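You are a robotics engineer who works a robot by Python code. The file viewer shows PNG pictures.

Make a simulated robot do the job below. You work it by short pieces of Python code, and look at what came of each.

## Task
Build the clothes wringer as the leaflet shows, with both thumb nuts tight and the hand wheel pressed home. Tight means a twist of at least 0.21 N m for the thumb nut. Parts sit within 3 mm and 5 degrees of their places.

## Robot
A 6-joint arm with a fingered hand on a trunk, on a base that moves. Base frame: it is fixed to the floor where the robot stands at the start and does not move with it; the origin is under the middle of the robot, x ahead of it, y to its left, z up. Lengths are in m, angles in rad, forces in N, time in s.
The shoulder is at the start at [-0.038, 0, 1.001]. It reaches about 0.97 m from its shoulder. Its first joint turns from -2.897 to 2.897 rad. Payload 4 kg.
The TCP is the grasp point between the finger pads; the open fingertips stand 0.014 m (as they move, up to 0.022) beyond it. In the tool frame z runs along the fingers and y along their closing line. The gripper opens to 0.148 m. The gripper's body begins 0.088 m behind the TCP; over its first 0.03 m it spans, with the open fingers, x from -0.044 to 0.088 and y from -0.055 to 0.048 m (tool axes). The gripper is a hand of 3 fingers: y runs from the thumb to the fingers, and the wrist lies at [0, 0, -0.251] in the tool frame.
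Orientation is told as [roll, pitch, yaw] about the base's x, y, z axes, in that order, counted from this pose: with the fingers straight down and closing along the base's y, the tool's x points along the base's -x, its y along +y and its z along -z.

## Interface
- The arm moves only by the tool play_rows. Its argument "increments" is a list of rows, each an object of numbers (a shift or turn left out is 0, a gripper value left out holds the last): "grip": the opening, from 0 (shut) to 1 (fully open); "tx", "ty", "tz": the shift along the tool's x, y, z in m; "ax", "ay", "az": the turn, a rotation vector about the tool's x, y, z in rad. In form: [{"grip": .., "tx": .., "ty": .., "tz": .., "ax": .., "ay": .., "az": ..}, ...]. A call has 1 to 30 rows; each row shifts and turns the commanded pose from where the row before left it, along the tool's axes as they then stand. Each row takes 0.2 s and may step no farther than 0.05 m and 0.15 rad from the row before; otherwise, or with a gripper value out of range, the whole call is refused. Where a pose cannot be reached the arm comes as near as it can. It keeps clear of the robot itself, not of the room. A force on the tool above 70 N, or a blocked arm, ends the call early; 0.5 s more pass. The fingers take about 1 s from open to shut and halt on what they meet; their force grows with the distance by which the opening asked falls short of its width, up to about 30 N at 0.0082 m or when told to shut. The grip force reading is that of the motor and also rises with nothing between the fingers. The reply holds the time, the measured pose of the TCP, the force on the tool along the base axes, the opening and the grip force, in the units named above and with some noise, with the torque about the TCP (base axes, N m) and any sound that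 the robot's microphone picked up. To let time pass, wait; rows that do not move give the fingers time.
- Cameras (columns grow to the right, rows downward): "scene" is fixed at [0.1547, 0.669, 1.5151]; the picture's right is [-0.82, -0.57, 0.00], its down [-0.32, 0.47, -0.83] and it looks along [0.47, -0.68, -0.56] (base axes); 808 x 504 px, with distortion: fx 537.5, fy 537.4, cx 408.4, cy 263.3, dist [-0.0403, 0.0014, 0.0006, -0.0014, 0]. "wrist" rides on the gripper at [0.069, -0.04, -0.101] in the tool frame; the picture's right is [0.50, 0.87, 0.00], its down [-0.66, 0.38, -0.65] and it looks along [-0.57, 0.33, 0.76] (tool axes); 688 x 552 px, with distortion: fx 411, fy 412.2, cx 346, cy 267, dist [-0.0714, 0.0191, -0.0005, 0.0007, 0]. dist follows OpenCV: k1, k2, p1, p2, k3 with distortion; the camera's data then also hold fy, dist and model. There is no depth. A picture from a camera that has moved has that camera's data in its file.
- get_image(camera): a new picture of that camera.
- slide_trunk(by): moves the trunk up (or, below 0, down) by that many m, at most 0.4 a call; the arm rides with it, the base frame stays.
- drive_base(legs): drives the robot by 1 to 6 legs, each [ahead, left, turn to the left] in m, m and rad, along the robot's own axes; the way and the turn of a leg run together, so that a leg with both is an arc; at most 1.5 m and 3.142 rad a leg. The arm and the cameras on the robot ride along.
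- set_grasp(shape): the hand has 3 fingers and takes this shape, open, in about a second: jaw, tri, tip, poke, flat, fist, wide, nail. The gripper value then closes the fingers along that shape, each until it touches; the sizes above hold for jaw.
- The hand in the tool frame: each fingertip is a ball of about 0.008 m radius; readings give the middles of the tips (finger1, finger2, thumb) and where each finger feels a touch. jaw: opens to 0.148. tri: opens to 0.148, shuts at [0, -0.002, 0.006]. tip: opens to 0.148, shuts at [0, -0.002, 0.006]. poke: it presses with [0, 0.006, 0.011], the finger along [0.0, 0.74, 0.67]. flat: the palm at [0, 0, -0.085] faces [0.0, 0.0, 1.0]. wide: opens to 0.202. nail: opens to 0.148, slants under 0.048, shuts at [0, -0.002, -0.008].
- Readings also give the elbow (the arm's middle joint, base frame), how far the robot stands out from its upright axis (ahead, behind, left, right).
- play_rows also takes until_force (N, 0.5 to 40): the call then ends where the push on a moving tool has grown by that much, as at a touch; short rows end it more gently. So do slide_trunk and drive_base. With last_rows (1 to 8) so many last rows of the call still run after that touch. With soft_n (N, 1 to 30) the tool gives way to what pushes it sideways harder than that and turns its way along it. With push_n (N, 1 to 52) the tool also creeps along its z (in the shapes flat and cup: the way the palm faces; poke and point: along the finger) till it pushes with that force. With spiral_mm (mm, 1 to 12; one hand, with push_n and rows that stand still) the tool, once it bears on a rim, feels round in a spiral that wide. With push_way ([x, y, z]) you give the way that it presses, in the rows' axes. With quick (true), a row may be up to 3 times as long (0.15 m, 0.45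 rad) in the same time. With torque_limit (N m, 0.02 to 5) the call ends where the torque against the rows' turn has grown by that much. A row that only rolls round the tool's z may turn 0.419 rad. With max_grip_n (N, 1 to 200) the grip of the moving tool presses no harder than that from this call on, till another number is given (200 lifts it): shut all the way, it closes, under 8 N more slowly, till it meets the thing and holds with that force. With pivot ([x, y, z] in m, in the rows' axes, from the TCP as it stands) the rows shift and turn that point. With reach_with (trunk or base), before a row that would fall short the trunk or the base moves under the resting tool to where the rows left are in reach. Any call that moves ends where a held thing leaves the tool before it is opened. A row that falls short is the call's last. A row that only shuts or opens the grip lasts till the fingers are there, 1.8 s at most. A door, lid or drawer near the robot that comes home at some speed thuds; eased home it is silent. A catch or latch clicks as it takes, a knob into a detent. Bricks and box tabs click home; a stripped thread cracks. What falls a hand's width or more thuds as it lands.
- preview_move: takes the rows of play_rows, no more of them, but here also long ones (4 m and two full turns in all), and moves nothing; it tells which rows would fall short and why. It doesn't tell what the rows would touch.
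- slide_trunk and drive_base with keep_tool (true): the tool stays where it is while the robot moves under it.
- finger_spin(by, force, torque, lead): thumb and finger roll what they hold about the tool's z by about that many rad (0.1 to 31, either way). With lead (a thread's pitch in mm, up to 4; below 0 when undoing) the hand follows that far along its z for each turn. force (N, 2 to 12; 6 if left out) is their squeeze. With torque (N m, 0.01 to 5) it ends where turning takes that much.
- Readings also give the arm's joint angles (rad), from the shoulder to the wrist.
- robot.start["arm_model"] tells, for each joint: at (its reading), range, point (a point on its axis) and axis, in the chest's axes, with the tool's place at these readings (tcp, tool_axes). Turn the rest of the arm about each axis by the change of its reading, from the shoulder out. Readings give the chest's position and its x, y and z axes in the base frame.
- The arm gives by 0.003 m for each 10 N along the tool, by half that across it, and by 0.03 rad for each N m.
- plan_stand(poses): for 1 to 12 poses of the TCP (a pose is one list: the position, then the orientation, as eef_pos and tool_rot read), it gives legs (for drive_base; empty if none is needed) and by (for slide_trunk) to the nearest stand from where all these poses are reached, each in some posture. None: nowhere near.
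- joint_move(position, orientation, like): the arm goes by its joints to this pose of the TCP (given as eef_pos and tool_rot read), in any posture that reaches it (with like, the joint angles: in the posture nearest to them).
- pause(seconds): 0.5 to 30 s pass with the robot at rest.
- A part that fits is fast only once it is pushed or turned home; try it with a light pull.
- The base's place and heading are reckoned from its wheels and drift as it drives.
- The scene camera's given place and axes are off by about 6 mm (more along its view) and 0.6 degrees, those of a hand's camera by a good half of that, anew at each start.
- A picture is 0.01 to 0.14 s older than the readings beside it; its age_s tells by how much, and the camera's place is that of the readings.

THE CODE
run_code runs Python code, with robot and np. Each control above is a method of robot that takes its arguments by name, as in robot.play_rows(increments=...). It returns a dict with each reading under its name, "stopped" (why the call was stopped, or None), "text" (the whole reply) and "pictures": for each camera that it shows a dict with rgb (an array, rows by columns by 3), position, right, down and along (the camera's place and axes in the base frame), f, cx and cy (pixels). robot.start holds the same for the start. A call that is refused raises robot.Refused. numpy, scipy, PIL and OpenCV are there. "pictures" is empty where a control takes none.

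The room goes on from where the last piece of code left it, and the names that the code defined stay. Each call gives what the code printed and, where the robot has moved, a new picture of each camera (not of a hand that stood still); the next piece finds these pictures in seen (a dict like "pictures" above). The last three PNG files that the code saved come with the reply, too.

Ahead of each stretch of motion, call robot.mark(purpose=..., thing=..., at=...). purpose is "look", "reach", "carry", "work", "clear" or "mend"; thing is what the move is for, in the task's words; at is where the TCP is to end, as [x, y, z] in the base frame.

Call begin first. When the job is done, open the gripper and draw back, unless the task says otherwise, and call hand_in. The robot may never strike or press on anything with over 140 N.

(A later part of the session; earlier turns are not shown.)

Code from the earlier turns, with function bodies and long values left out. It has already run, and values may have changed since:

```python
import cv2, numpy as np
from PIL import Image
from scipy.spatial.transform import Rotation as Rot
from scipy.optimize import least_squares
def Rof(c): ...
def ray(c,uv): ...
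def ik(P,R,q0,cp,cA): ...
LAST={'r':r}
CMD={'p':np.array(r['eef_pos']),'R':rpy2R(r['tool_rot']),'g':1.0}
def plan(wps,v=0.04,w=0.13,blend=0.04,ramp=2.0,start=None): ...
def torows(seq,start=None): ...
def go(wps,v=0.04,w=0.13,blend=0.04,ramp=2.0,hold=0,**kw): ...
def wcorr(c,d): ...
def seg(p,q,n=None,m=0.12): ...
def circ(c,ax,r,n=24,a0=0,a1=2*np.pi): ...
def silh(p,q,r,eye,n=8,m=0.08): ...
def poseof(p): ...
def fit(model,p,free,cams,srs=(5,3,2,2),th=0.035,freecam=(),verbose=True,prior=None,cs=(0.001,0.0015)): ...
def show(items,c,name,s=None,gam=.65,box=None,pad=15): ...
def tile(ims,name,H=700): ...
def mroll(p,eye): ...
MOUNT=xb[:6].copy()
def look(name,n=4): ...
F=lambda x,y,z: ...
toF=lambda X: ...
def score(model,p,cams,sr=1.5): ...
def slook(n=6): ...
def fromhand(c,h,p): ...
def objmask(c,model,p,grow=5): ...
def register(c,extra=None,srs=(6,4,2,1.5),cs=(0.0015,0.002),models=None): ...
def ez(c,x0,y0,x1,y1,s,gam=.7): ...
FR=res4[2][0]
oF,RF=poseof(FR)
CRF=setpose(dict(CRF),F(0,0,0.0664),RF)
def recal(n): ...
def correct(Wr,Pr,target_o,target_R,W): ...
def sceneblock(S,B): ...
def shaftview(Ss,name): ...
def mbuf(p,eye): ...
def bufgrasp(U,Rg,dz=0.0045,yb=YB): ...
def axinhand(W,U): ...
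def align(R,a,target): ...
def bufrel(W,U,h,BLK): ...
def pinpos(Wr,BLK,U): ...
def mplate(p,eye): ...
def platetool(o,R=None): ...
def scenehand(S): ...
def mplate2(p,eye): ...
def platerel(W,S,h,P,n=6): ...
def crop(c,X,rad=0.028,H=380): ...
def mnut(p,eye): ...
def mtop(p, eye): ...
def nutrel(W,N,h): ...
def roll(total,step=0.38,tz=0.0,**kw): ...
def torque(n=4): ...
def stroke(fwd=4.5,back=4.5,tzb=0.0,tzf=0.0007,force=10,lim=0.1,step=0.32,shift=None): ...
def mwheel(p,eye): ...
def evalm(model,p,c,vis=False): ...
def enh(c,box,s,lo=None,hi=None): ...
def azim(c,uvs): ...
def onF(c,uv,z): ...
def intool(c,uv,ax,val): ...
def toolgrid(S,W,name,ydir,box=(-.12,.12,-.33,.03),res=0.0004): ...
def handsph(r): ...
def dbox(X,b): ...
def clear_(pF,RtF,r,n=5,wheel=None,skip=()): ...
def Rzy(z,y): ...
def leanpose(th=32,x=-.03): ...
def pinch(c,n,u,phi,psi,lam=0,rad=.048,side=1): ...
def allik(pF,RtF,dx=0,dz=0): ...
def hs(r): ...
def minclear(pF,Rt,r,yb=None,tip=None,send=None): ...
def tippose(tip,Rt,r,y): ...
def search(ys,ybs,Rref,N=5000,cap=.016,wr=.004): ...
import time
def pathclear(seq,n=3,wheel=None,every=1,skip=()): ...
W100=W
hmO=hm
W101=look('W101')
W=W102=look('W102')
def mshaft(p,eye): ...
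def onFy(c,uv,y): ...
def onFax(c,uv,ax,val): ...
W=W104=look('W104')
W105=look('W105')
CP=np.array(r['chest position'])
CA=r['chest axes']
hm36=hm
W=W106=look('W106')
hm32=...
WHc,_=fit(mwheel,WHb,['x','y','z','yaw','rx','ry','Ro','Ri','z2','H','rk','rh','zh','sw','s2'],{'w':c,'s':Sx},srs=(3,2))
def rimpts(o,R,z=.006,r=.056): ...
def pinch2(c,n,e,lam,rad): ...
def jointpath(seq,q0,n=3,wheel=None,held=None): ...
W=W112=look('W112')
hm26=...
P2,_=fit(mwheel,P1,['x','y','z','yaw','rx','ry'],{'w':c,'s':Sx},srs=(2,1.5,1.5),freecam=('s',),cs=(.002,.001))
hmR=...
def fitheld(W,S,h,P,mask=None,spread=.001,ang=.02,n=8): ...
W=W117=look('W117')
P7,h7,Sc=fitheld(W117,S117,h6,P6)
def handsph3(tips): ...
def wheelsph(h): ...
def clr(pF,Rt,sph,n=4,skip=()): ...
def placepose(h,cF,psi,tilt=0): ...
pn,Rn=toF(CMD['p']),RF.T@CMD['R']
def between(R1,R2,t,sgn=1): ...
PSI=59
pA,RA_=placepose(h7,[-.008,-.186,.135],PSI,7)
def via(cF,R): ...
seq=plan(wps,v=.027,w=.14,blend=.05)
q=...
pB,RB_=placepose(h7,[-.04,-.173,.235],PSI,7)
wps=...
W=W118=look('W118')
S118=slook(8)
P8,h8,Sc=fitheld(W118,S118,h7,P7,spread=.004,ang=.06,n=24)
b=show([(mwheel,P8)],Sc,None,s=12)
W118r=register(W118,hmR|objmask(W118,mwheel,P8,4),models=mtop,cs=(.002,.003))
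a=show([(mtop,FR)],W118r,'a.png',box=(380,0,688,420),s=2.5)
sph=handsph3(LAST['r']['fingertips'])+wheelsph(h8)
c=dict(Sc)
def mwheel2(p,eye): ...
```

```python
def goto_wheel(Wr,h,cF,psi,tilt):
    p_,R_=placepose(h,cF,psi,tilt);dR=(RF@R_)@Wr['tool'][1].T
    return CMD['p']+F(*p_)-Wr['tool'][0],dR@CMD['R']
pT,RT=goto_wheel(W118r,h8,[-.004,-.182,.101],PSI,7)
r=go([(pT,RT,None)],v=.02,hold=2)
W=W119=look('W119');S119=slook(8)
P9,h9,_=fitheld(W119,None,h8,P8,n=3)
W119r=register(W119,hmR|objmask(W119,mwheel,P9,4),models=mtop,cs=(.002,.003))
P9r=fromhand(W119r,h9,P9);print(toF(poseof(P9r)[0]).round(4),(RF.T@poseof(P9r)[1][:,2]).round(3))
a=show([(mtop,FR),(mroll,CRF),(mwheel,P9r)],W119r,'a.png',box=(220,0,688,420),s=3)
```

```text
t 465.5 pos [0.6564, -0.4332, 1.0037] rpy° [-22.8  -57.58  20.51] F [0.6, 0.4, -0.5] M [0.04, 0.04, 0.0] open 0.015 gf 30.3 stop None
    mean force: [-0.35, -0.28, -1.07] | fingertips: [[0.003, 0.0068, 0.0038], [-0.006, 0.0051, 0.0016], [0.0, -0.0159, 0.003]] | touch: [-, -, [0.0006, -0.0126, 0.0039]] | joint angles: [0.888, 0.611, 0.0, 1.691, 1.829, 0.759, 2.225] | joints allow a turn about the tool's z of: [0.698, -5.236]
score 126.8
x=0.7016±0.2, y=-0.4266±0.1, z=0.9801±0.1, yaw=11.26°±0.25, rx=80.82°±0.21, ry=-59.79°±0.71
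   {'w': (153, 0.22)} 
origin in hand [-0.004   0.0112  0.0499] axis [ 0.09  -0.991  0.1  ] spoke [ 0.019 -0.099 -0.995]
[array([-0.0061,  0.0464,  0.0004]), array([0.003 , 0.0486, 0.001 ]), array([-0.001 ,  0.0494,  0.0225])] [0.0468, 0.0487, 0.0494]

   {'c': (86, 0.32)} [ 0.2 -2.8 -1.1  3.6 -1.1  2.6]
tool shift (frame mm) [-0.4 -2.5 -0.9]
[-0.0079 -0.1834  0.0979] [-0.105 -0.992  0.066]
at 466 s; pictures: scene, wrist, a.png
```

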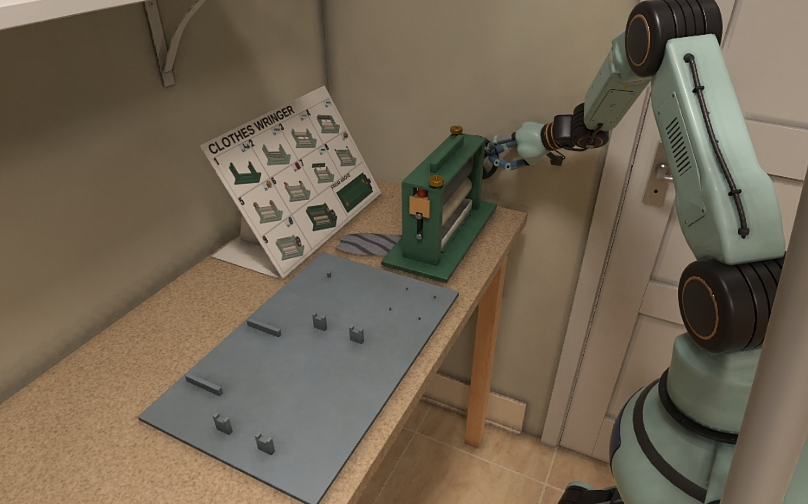

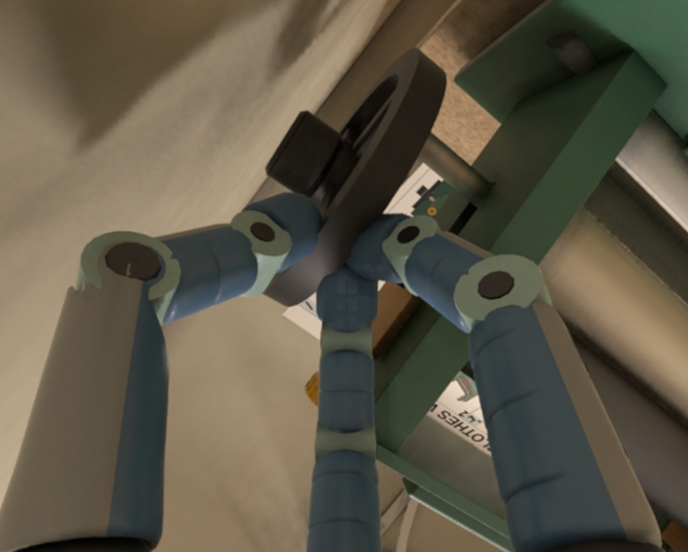

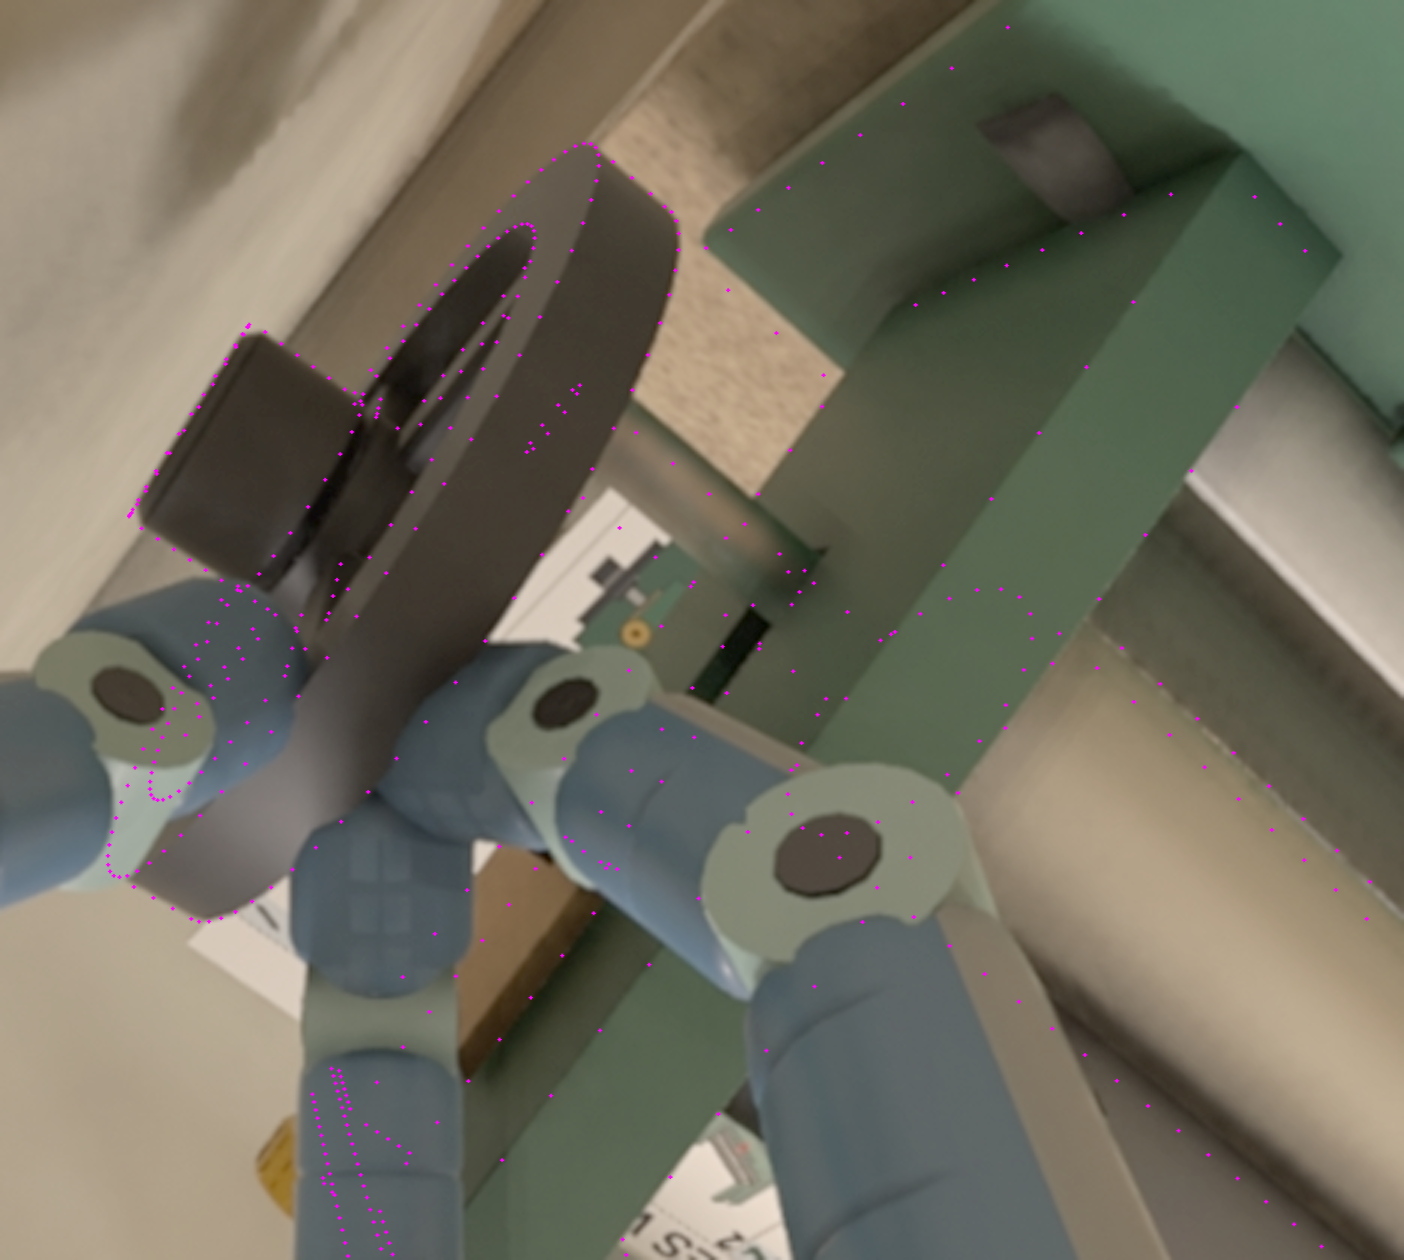

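```python
print(FR)
Image.fromarray(ez(W119,400,0,688,330,5,.5)).save('a.png')
```

```text
{'x': np.float64(0.6798220940110852), 'y': np.float64(-0.24766936208173007), 'z': np.float64(0.8794030218496776), 'yaw': np.float64(0.1660047269325361), 'La': np.float64(0.16911603206678524), 'Lb': np.float64(0.07448439690096931), 'Ai': 0.118, 'Ao': 0.138, 'B': 0.04, 'H': 0.173, 'Sw': 0.0159, 'Hw': np.float64(0.11397362076588372), 'Sn': np.float64(0.006698777393093679), 'Hn': np.float64(0.06043102151253138), 'Ri': 0.028, 'Ro': 0.032, 'Rl': 0.09, 'Rh': 0.004, 'Bs': 0.028, 'Hs': np.float64(0.016232262321437648), 'rs': 0.003, 'rx': np.float64(-0.011124820174604085), 'ry': np.float64(-0.004652730079006805)}
at 466 s; pictures: a.png
```

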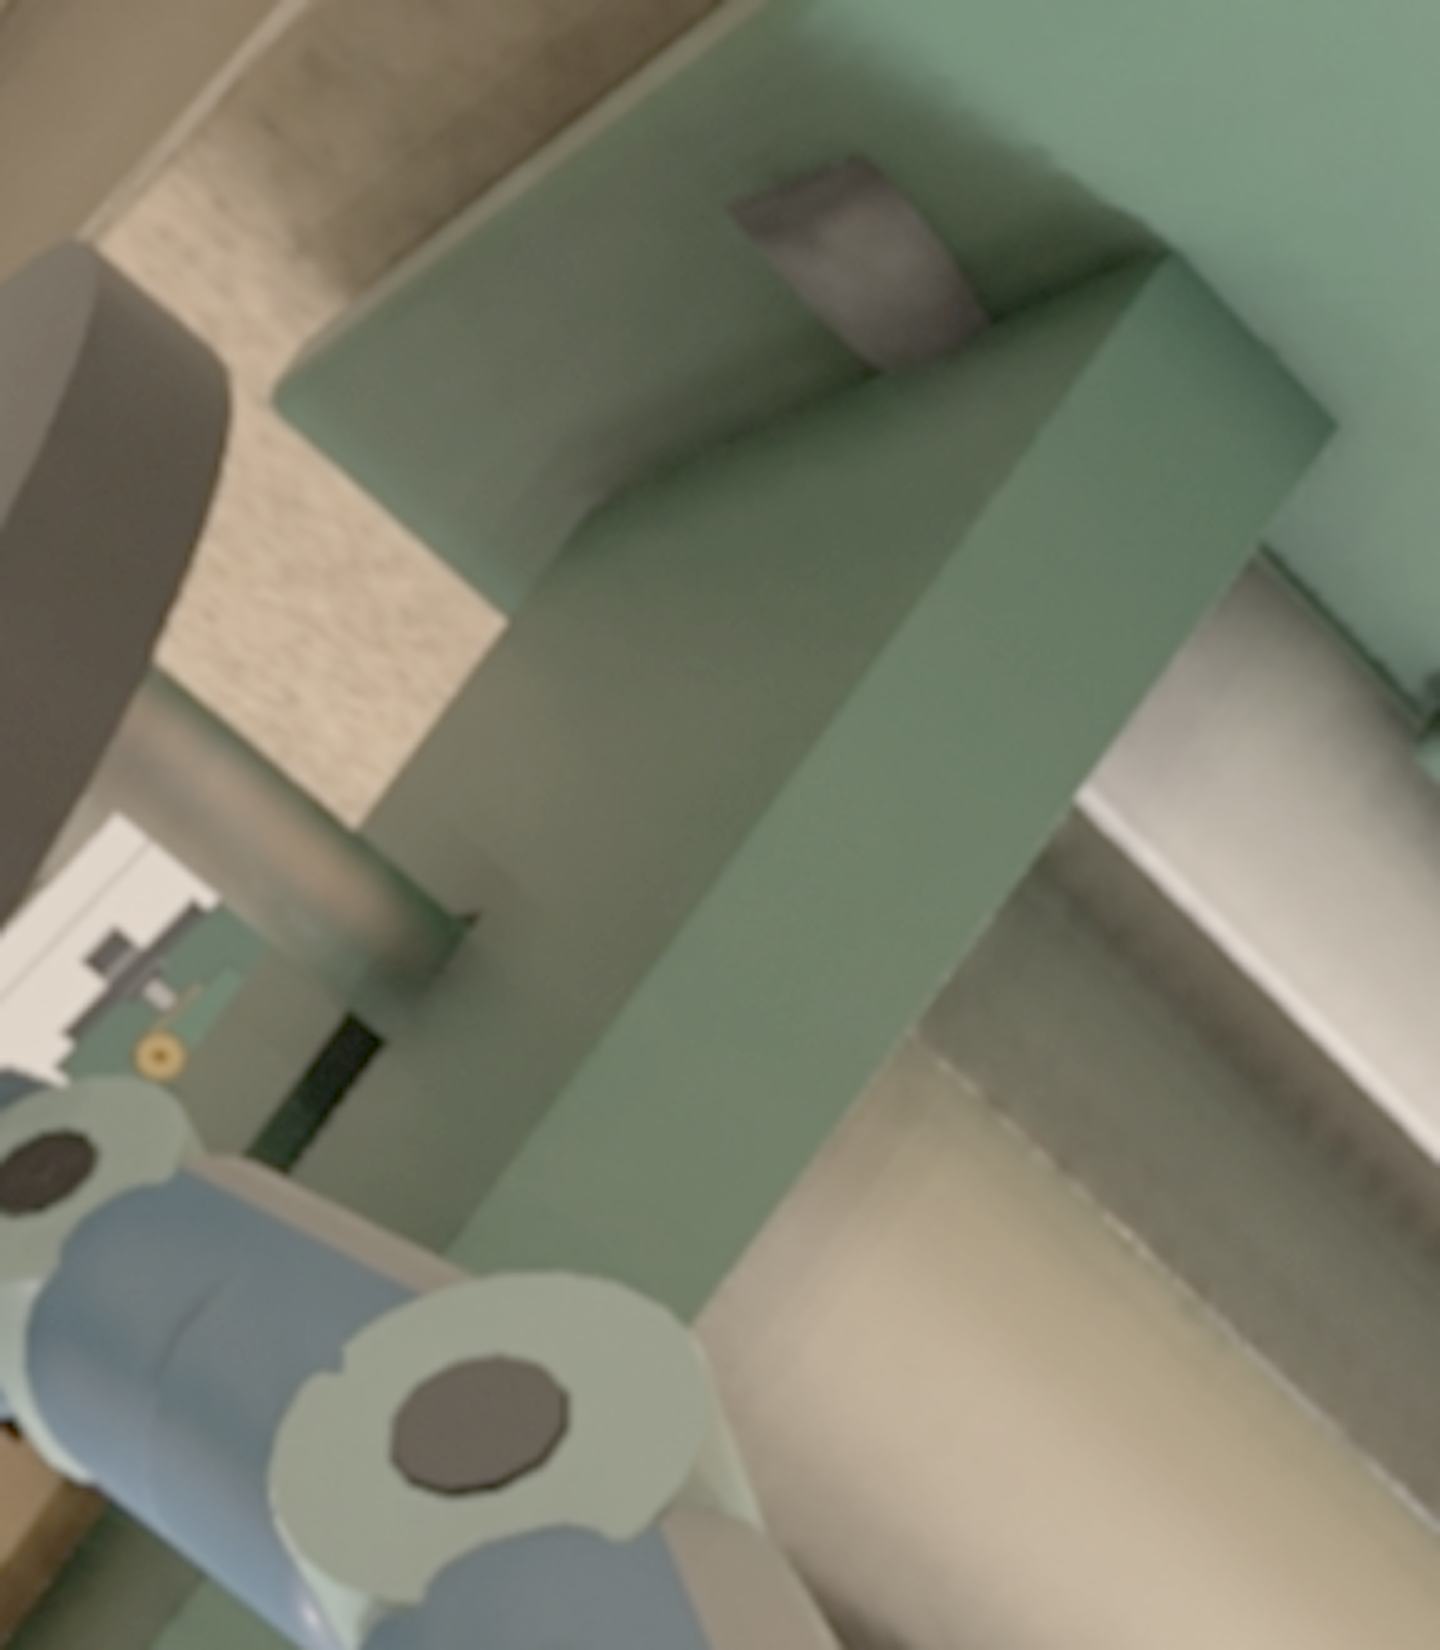

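```python
def shiftm(E,S_,d):
    d=np.array(d);return [(e[0]+d,)+tuple(e[1:]) for e in E],[(s[0],np.array(s[1])+d,np.array(s[2])+d)+tuple(s[3:]) for s in S_]
def mall(p,eye):
    E,S_=mtop(p,eye);zc=p.get('zc',.0664);xc=p.get('xc',0.)
    for z,x in((zc,xc),(zc+.048,0)):
        E+=silh((x,-.108,z),(x,.108,z),.024,eye,30,.02);S_.append(('c',(x,-.11,z),(x,.11,z),.0238))
    E+=silh((xc,-.139,zc),(xc,-.181,zc),.006,eye,24,.02);S_.append(('c',(xc,-.1825,zc),(xc,.142,zc),.0058))
    S_+=[('b',(-.021,-.143,.109),(.021,-.113,.1525)),('b',(-.021,.113,.109),(.021,.143,.1525)),('b',(-.028,-.113,0),(.028,.113,.022)),('c',(.028,-.128,.179),(.028,-.128,.194),.0145),('c',(-.028,.128,.179),(-.028,.128,.194),.0145)]
    return E,S_
def mregister(c,extra,n=16,spread=.003,init=(0,0,0),cs=(.004,.004),model=None,p=None):
    model=model or mall;p=p or FR
    d=dict(c);d['mask']=extra;d['fl']=cv2.GaussianBlur(c['rgb'].astype(np.float32),(0,0),0.6);rng=np.random.default_rng(0);res=[]
    for i in range(n):
        e=wcorr(d,np.r_[RF@(np.array(init)+(spread*rng.standard_normal(3) if i else 0)),0,0,0])
        _,cc=fit(model,p,[],{'c':e},srs=(5,3,1.5),freecam=('c',),cs=cs,verbose=False);res.append((score(model,p,cc),cc['c']))
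    res.sort(key=lambda t:-t[0]);print([(round(s),(RF.T@(k['position']-c['position'])*1e3).round(1).tolist()) for s,k in res[:4]])
    _,cc=fit(model,p,[],{'c':res[0][1]},srs=(1.5,1.5),freecam=('c',),cs=cs);k=cc['c']
    dR=Rof(k).T@Rof(c);out=dict(c)
    for kk in('position','right','down','along'): out[kk]=k[kk]
    out['mask']=extra
    out['tool']=(k['position']+dR@(c['tool'][0]-c['position']),dR@c['tool'][1]);print('tool shift (frame mm)',(RF.T@(out['tool'][0]-c['tool'][0])*1e3).round(1),'rot°',np.degrees(RF.T@Rot.from_matrix(dR).as_rotvec()).round(2))
    return out
W119r=mregister(W119,hmR|objmask(W119,mwheel,P9,3),init=(0,-.002,.002))
P9r=fromhand(W119r,h9,P9);print(toF(poseof(P9r)[0]).round(4),(RF.T@poseof(P9r)[1][:,2]).round(3))
a=show([(mall,FR)],W119r,'a.png',box=(340,0,688,552),s=3)
W118r=mregister(W118,hmR|objmask(W118,mwheel,P8,3),init=(0,-.002,.002))
```

```text
[(106, [3.7, -0.3, 1.6]), (105, [3.7, -0.1, 1.8]), (97, [3.7, -1.6, 2.7]), (96, [3.5, -1.5, 2.8])]

   {'c': (145, 0.33)} [-0.1  0.2  0.5 -0.4  2.6 -1.5]
tool shift (frame mm) [ 3.7 -0.4  1.8] rot° [ 0.31  0.19 -0.14]
[-0.0039 -0.1815  0.1004] [-0.11  -0.992  0.065]
[(120, [2.0, -1.9, 0.5]), (120, [2.0, -1.9, 0.5]), (119, [2.0, -1.9, 0.5]), (119, [1.9, -1.9, 0.5])]

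   {'c': (153, 0.27)} [-0.2  0.1 -0.2  0.3 -0.6 -0.8]
tool shift (frame mm) [ 1.9 -2.3  0.8] rot° [ 0.25 -0.19 -0.27]
at 466 s; pictures: a.png
```

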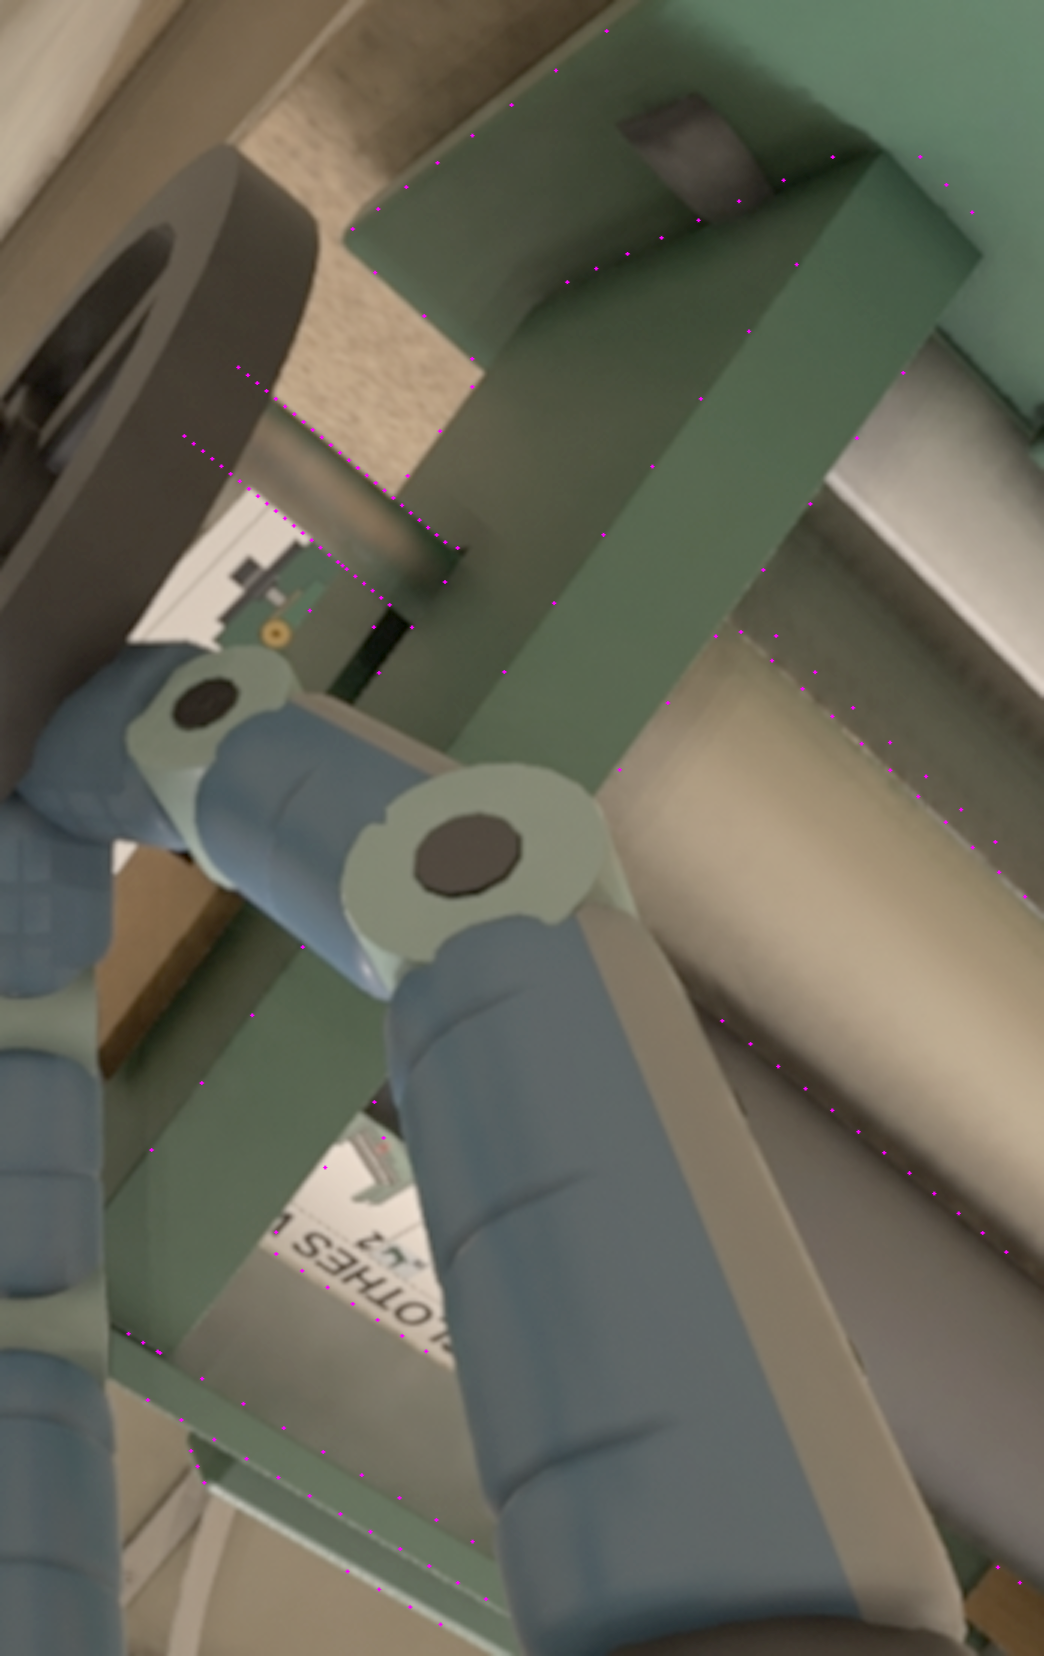

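```python
def mall2(p,eye):
    Ai,Ao,B,H,zb,La,Lb,zc,rr,rs,e2=[p[k] for k in 'Ai Ao B H zb La Lb zc rr rsh e2'.split()];xc=p['xc']
    E=[];S_=[('b',(-Lb,-La,-.016),(Lb,La,zb))];PW,PL_,PT=p['PW'],p['PL'],p['PT']
    for k in(1,-1):
        E+=[seg((k*Lb,-La,zb-.0006),(k*Lb,La,zb-.0006),30,.03),seg((-Lb,k*La,zb-.0006),(Lb,k*La,zb-.0006),14,.05)]
        for A in(Ai,Ao):
            for s in(1,-1): E.append(seg((s*B,k*A,zb),(s*B,k*A,H),36,.02))
            for s in(1,-1): E.append(seg((s*p['Sn'],k*A,zc+.008),(s*p['Sn'],k*A,.105),5,.1))
        E.append(seg((-B,k*Ao,zb),(B,k*Ao,zb),8,.1))
        for s in(1,-1): E.append(seg((s*B,k*Ai,zb),(s*B,k*Ao,zb),6,.15))
        y0,y1=sorted((k*Ai,k*Ao));Sn=p['Sn']
        S_+=[('b',(-B,y0,-.01),(B,y1,zc-rs)),('b',(-B,y0,-.01),(-Sn,y1,H)),('b',(Sn,y0,-.01),(B,y1,H))]
        for z in(H,H+PT): E+=[seg((k*PW,-PL_,z),(k*PW,PL_,z),24,.08),seg((-PW,k*PL_,z),(PW,k*PL_,z),8,.1)]
    S_+=[('b',(-PW,-PL_,H),(PW,PL_,H+PT)),('b',(-.0066,-.079,H),(.0066,.079,.201))]
    for z,x in((zc,xc),(zc+2*rr,0)):
        E+=silh((x,-.106,z),(x,.106,z),rr,eye,30,.02);S_.append(('c',(x,-.11,z),(x,.11,z),rr-.0002))
    E+=silh((xc,-.14,zc),(xc,-e2+.002,zc),rs,eye,20,.02)+[circ((xc,-e2,zc),(0,1,0),rs-.0008,12)];S_.append(('c',(xc,-e2+.0003,zc),(xc,.142,zc),rs-.001))
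    S_+=[('b',(-.021,-.143,.109),(.021,-.113,.1525)),('b',(-.021,.113,.109),(.021,.143,.1525)),('b',(-.03,-.115,0),(.03,.115,.024)),('c',(.028,-.128,.179),(.028,-.128,.194),.0145),('c',(-.028,.128,.179),(-.028,.128,.194),.0145)]
    return E,S_
FR2=dict(FR,zb=0.,zc=.0664,xc=0.,rr=.024,rsh=.006,e2=.1825,PW=.04,PL=.14,PT=.006)
VW={}
for n,c,mk,ini in(('100',W100,hmO,(0,0,-.001)),('101',W101,hmO,(0,0,-.001)),('102',W102,hmO,(0,0,0)),('104',W104,hmO,(0,0,-.001)),('105',W105,hm36,(0,0,0)),('106',W106,hm32|objmask(W106,mwheel,WHc,4),(0,.002,0)),
                  ('112',W112,hm26|objmask(W112,mwheel,P2,4),(0,.002,0)),('117',W117,hmR|objmask(W117,mwheel,P7,4),(0,.002,0)),('118',W118,hmR|objmask(W118,mwheel,P8,4),(.002,-.002,.001)),('119',W119,hmR|objmask(W119,mwheel,P9,4),(.002,-.002,.002))):
    print(n,end=' ');VW[n]=mregister(c,mk,n=5,spread=.002,init=ini,cs=(.003,.003),model=mall2,p=FR2)
t0=time.time()
FR3,VW3=fit(mall2,FR2,['Ai','Ao','B','H','zb','La','Lb','zc','xc','rr','rsh','e2','PW','PL','PT','Sn'],VW,srs=(6,4,2.5,1.5),freecam=tuple(VW),cs=(.002,.002),prior=dict(Ao=.0005,H=.001))
print(time.time()-t0)
tile([show([(mall2,FR3)],VW3['119'],None,box=(340,0,688,552),s=2),show([(mall2,FR3)],VW3['101'],None,box=(300,0,688,552),s=2)],'a.png',1104)
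```

```text
100 [(148, [0.2, -0.2, 0.5]), (139, [-1.7, -0.7, 2.1]), (138, [-1.7, -0.7, 2.1]), (117, [0.5, 1.4, 0.2])]

   {'c': (172, 0.19)} [ 0.1  0.   0.2 -0.   1.2 -0.3]
tool shift (frame mm) [0.1 0.  0.4] rot° [ 0.19  0.14 -0.05]
101 [(134, [0.5, -0.7, 0.1]), (125, [-1.8, -1.0, 1.4]), (124, [-1.8, -1.0, 1.4]), (124, [-1.8, -1.0, 1.3])]

   {'c': (160, 0.22)} [-0.  -0.   0.   0.1  0.1  0.2]
tool shift (frame mm) [ 0.4 -0.4 -0. ] rot° [0.13 0.03 0.06]
102 [(106, [0.0, -1.0, -0.0]), (105, [-0.1, -1.0, -0.1]), (105, [-0.0, -1.0, -0.1]), (102, [-2.5, -0.9, 1.1])]

   {'c': (130, 0.21)} [ 0.1 -0.   0.2  0.1  1.2  0.1]
tool shift (frame mm) [-0.1 -0.6 -0.2] rot° [0.23 0.16 0.07]
104 [(118, [-1.8, -1.2, 2.1]), (117, [-1.8, -1.2, 2.1]), (117, [-1.8, -1.2, 2.0]), (98, [-2.3, -1.2, -1.0])]

   {'c': (155, 0.25)} [ 0.2  0.   0.3 -0.4  2.1  0.3]
tool shift (frame mm) [-1.8 -1.1  2. ] rot° [-0.01  0.25  0.11]
105 [(109, [-0.0, -0.5, 0.6]), (108, [-0.1, -0.3, 0.5]), (107, [0.0, -0.6, 0.7]), (94, [-1.4, -4.0, 0.1])]

   {'c': (153, 0.43)} [-0.  -0.2 -0.1  0.5 -0.2  0.3]
tool shift (frame mm) [ 0.1 -0.3  0.6] rot° [ 0.02 -0.08  0.16]
106 [(60, [-0.6, 1.6, 0.6]), (60, [-0.6, 1.6, 0.5]), (59, [-0.2, 0.9, 0.0]), (59, [-0.6, 1.7, 0.5])]

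   {'c': (78, 0.31)} [-0.2 -0.  -0.2 -0.6 -0.1  0.7]
tool shift (frame mm) [-0.6  1.5  0.5] rot° [-0.08  0.02  0.13]
112 [(52, [1.1, 2.0, -0.0]), (51, [1.2, 2.0, -0.3]), (49, [1.8, 2.2, -2.9]), (48, [2.5, 2.3, -4.7])]

   {'c': (63, 0.16)} [ 0.4  0.1 -0.3  0.1  1.2 -0.4]
tool shift (frame mm) [ 1.2  2.1 -0.5] rot° [ 0.06  0.16 -0.01]
117 [(40, [1.8, 1.2, -0.9]), (39, [2.0, 1.2, -1.3]), (38, [2.0, 1.1, -1.5]), (38, [2.0, 1.1, -1.3])]

   {'c': (46, 0.22)} [ 0.2 -0.1 -0.3  0.2  0.7  0.8]
tool shift (frame mm) [ 1.8  1.3 -1.2] rot° [0.06 0.09 0.12]
118 [(92, [2.6, -1.5, 1.0]), (90, [2.5, -1.5, 1.2]), (90, [2.5, -1.5, 1.1]), (90, [2.3, -1.6, 1.1])]

   {'c': (119, 0.31)} [-0.2  0.1 -0.2  1.1 -0.1 -1.2]
tool shift (frame mm) [ 2.5 -2.   1. ] rot° [ 0.19 -0.05 -0.28]
119 [(110, [4.5, 0.3, 0.5]), (107, [3.7, -0.3, 1.2]), (107, [0.4, -3.0, 3.7]), (106, [3.7, -0.3, 1.3])]

   {'c': (140, 0.19)} [-0.1 -0.  -0.2  0.6 -0.8 -0.2]
tool shift (frame mm) [ 4.5 -0.   1. ] rot° [ 0.32 -0.26 -0.14]
Ai=0.1179±0.3, Ao=0.1380±0.3, B=0.0397±0.1, H=0.1731±0.5, zb=0.0001±0.7, La=0.1700±0.4, Lb=0.0740±0.2, zc=0.0668±0.6, xc=-0.0038±0.2, rr=0.0236±0.1, rsh=0.0058±0.0, e2=0.1824±0.4, PW=0.0402±0.3, PL=0.1398±0.4, PT=0.0057±0.1, Sn=0.0065±0.1
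   {'100': (180, 0.15), '101': (164, 0.14), '102': (132, 0.18), '104': (152, 0.16), '105': (163, 0.34), '106': (75, 0.34), '112': (81, 0.14), '117': (55, 0.19), '118': (120, 0.16), '119': (157, 0.24)} [-0.2 -0.1 -1.8  0.3 -0.8  0.5 -0.4 -0.3 -1.   0.2  0.1  1.  -0.5 -0.1 -1.  -0.4  0.1  0.8  1.8  0.6 -2.   1.5  0.6 -1.   0.6 -0.1 -0.1  0.9  0.5
  0.2 -0.2 -0.6 -1.6  0.1  0.6  1.  -1.1 -0.6  4.6 -0.2  0.8  1.  -0.2 -0.2  3.3  0.2  0.2  0.7  0.7  0.3 -0.4 -1.4 -0.5  1.  -1.4 -0.6 -0.3 -4.6
 -2.3  1.6]
103.61386156082153
at 466 s; pictures: a.png
```

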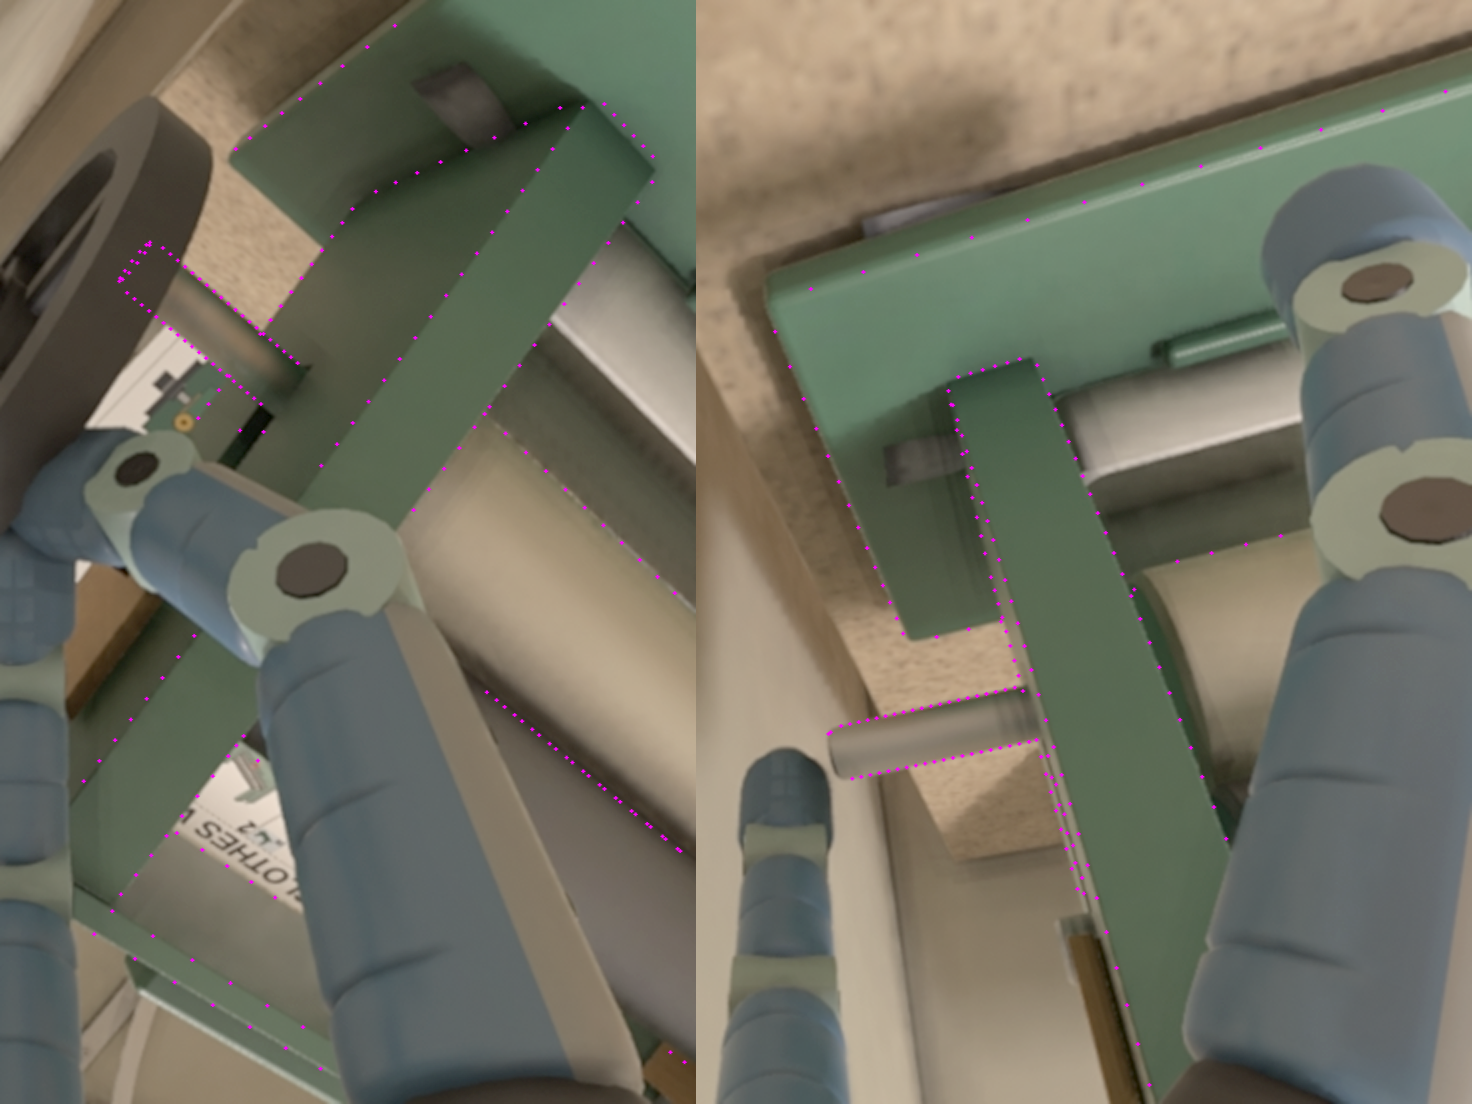

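```python
def gridz(c,box,s,gam=.5,step=10):
    x0,y0,x1,y1=box;a=np.ascontiguousarray(ez(c,x0,y0,x1,y1,s,gam))
    for x in range((x0//step+1)*step,x1,step):
        X=int((x-x0+.5)*s-.5);cv2.line(a,(X,0),(X,8),(255,255,0),1);cv2.putText(a,str(x),(X-12,20),0,.4,(255,255,0),1)
    for y in range((y0//step+1)*step,y1,step):
        Y=int((y-y0+.5)*s-.5);cv2.line(a,(0,Y),(8,Y),(255,255,0),1);cv2.putText(a,str(y),(10,Y+4),0,.4,(255,255,0),1)
    return a
Image.fromarray(gridz(W119,(360,380,540,552),8)).save('a.png')
print(toF(W119['position']),MOUNT)
```

```text
[-0.1803 -0.2026  0.1208] [ 0.0018 -0.001  -0.0003  0.0017 -0.0052 -0.0025]
at 466 s; pictures: a.png
```

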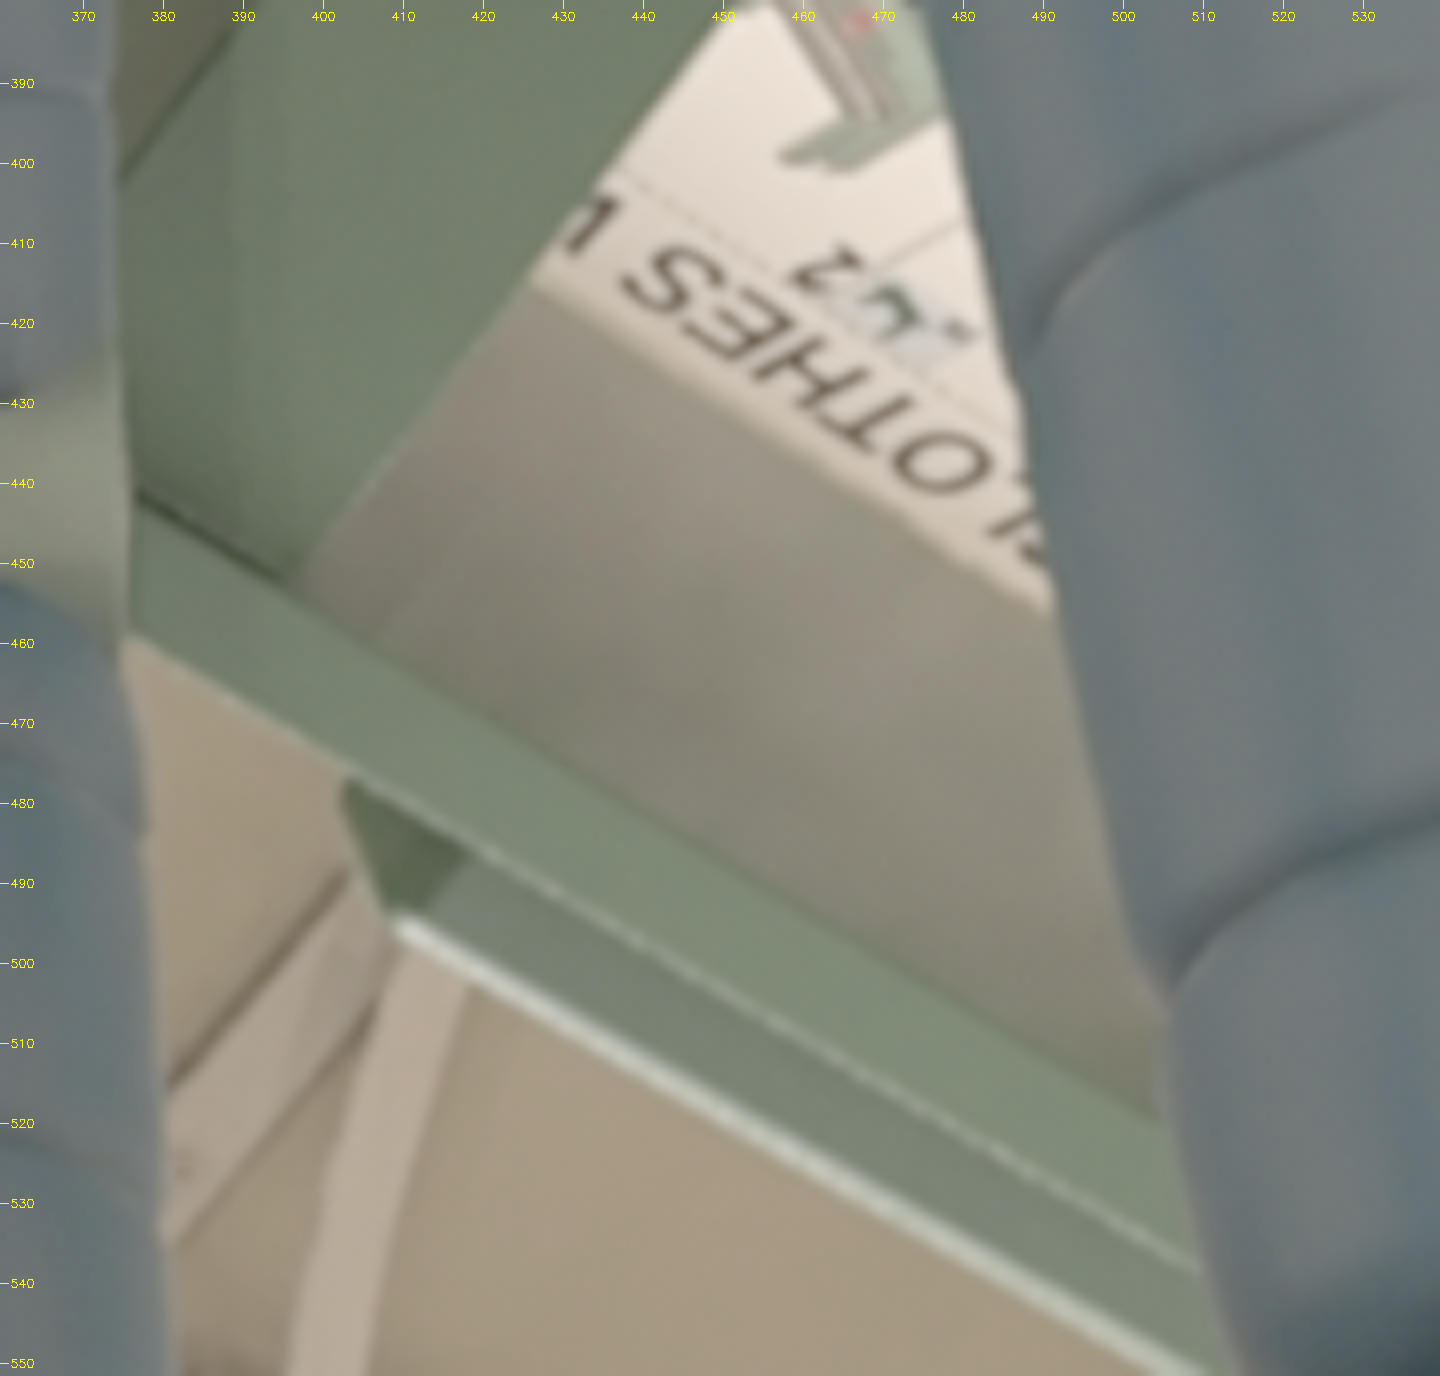

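```python
c5=lambda X,Y:(400+(X+.5)/5-.5,(Y+.5)/5-.5);c8=lambda X,Y:(360+(X+.5)/8-.5,380+(Y+.5)/8-.5)
def lines(p):
    B,Ai,Ao,H,zb,zc,Lb=[p[k] for k in 'B Ai Ao H zb zc Lb'.split()];Z,Y,X=(0,0,1),(0,1,0),(1,0,0)
    return [('fo',(-B,-Ao,0),Z,0,[c5(1173,251),c5(445,1252),c8(240,35),c8(122,178)]),
    ('fi',(-B,-Ai,0),Z,0,[c5(1336,424),c5(1260,542),c5(1075,797),c5(690,1328),c8(727,0),c8(530,288),c8(292,582)]),
    ('bo',(B,-Ao,0),Z,0,[c5(508,622),c5(352,828)]),('ff',(-B,0,zb),Y,0,[c5(1173,251),c5(1336,424)]),('fout',(0,-Ao,zb),X,0,[c5(1173,251),c5(990,325),c5(590,505)]),
    ('bb',(Lb,0,zb-.0005),Y,0,[c5(290,420),c5(508,622)]),('pl',(-B,0,H),Y,0,[c8(135,490),c8(1160,1125)]),('pt',(-B,0,H+.0057),Y,0,[c8(128,635),c8(1198,1272)]),
    ('sh',(0,0,zc),Y,.006,[c5(157,660),c5(352,828),c5(120,812),c5(220,902)])]
def lres(c,p):
    out={}
    for nm,a,d,r_,uvs in lines(p):
        v=[]
        for uv in uvs:
            o,dd=ray(c,uv);o=toF(o);dd=RF.T@dd;n=np.cross(dd,d);n/=np.linalg.norm(n);s=(np.array(a)-o)@n
            A=np.c_[dd,-np.array(d,float)];t=np.linalg.lstsq(A,np.array(a)-o,rcond=None)[0][0]
            v.append((abs(s)-r_ if r_ else s)/t*411)
        out[nm]=np.array(v)
    return out
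for free in([],['zc'],['zc','H'],['zc','H','Ai','B']):
    def f(x):
        p=dict(FR2);p.update({k:FR2[k]+v for k,v in zip(free,x[6:])})
        return np.r_[np.concatenate(list(lres(wcorr(W119,x[:6]),p).values()))/.4,x[:3]/.004,x[3:6]/.005,x[6:]/.002]
    s=least_squares(f,np.zeros(6+len(free)),x_scale=.001);x=s.x;p=dict(FR2);p.update({k:FR2[k]+v for k,v in zip(free,x[6:])})
    print(free,(x[6:]*1e3).round(1),'cam',(RF.T@x[:3]*1e3).round(1),(x[3:6]*1e3).round(1),'cost',round(s.cost,1));print('   ',{k:v.round(1).tolist() for k,v in lres(wcorr(W119,x[:6]),p).items()})
```

```text
[] [] cam [ 3.4 -1.6  3.6] [-7.8  8.2  7.8] cost 91.1
    {'fo': [-0.1, 0.3, 1.7, 0.9], 'fi': [-1.6, -0.6, -0.9, -0.7, -1.6, 0.6, -0.2], 'bo': [0.6, 0.1], 'ff': [-1.9, -1.2], 'fout': [1.1, -0.1, -0.1], 'bb': [1.3, 1.0], 'pl': [-0.4, -0.7], 'pt': [-1.3, -0.6], 'sh': [0.9, 1.1, -1.6, -0.8]}
['zc'] [-1.8] cam [ 1.7 -1.6 -0.5] [ 4.5 -4.3  2.8] cost 40.1
    {'fo': [0.5, 0.4, 1.3, 0.4], 'fi': [-1.3, -0.3, -0.5, -0.4, -1.5, 0.7, -0.2], 'bo': [0.5, -0.3], 'ff': [-0.2, -0.0], 'fout': [0.7, -0.4, -0.1], 'bb': [1.2, 0.3], 'pl': [0.9, -0.6], 'pt': [-0.3, -0.9], 'sh': [0.1, -0.2, -0.6, 0.5]}
['zc', 'H'] [-0.1  3.3] cam [ 0.1 -3.5  3.6] [-0.4  3.2  8.1] cost 25.9
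    {'fo': [0.2, -0.0, 0.8, -0.0], 'fi': [-0.7, 0.3, -0.0, -0.0, -1.2, 0.9, -0.0], 'bo': [0.2, -0.6], 'ff': [-0.4, 0.1], 'fout': [0.5, -0.5, -0.1], 'bb': [0.5, -0.0], 'pl': [1.0, -0.3], 'pt': [-0.3, -0.7], 'sh': [0.1, 0.1, -0.3, 0.6]}
['zc', 'H', 'Ai', 'B'] [-0.5  2.4  0.2 -0. ] cam [ 0.8 -3.1  2.7] [0.5 2.  7.4] cost 25.0
    {'fo': [0.1, -0.1, 0.7, -0.2], 'fi': [-0.6, 0.4, 0.1, 0.1, -1.1, 1.0, 0.1], 'bo': [0.2, -0.6], 'ff': [-0.5, -0.1], 'fout': [0.5, -0.5, -0.2], 'bb': [0.7, 0.0], 'pl': [1.0, -0.4], 'pt': [-0.3, -0.7], 'sh': [0.1, 0.0, -0.4, 0.5]}
at 466 s; pictures: none, as the robot has not moved
```

```python
def applycam(c,k):
    dR=Rof(k).T@Rof(c);out=dict(c)
    for kk in('position','right','down','along'): out[kk]=k[kk]
    out['tool']=(k['position']+dR@(c['tool'][0]-c['position']),dR@c['tool'][1]);return out
HY=[]
for free in(['zc'],['zc','H'],['zc','H','Ai','B']):
    def f(x):
        p=dict(FR2);p.update({k:FR2[k]+v for k,v in zip(free,x[6:])})
        return np.r_[np.concatenate(list(lres(wcorr(W119,x[:6]),p).values()))/.4,x[:3]/.004,x[3:6]/.005,x[6:]/.002]
    x=least_squares(f,np.zeros(6+len(free)),x_scale=.001).x;p=dict(FR2);p.update({k:FR2[k]+v for k,v in zip(free,x[6:])})
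    k=applycam(W119,wcorr(W119,x[:6]));Pq=fromhand(k,h9,P9);o,R=poseof(Pq);HY.append((k,p))
    print(free,'bore rel. shaft axis (x,y,z-zc)',((toF(o)-[0,0,p['zc']])*1e3).round(1),'axis',(RF.T@R[:,2]).round(3))
o,R=poseof(P9);print('unregistered',((toF(o)-[0,0,.0664])*1e3).round(1),(RF.T@R[:,2]).round(3))
Image.fromarray(ez(S119,440,105,560,215,9,.55)).save('a.png')
```

```text
['zc'] bore rel. shaft axis (x,y,z-zc) [  -5.8 -182.2   34.6] axis [-0.105 -0.992  0.066]
['zc', 'H'] bore rel. shaft axis (x,y,z-zc) [  -7.7 -183.3   35.4] axis [-0.099 -0.993  0.07 ]
['zc', 'H', 'Ai', 'B'] bore rel. shaft axis (x,y,z-zc) [  -7.  -183.    35.2] axis [-0.1   -0.993  0.069]
unregistered [  -7.6 -181.2   32.3] [-0.107 -0.992  0.07 ]
at 466 s; pictures: a.png
```

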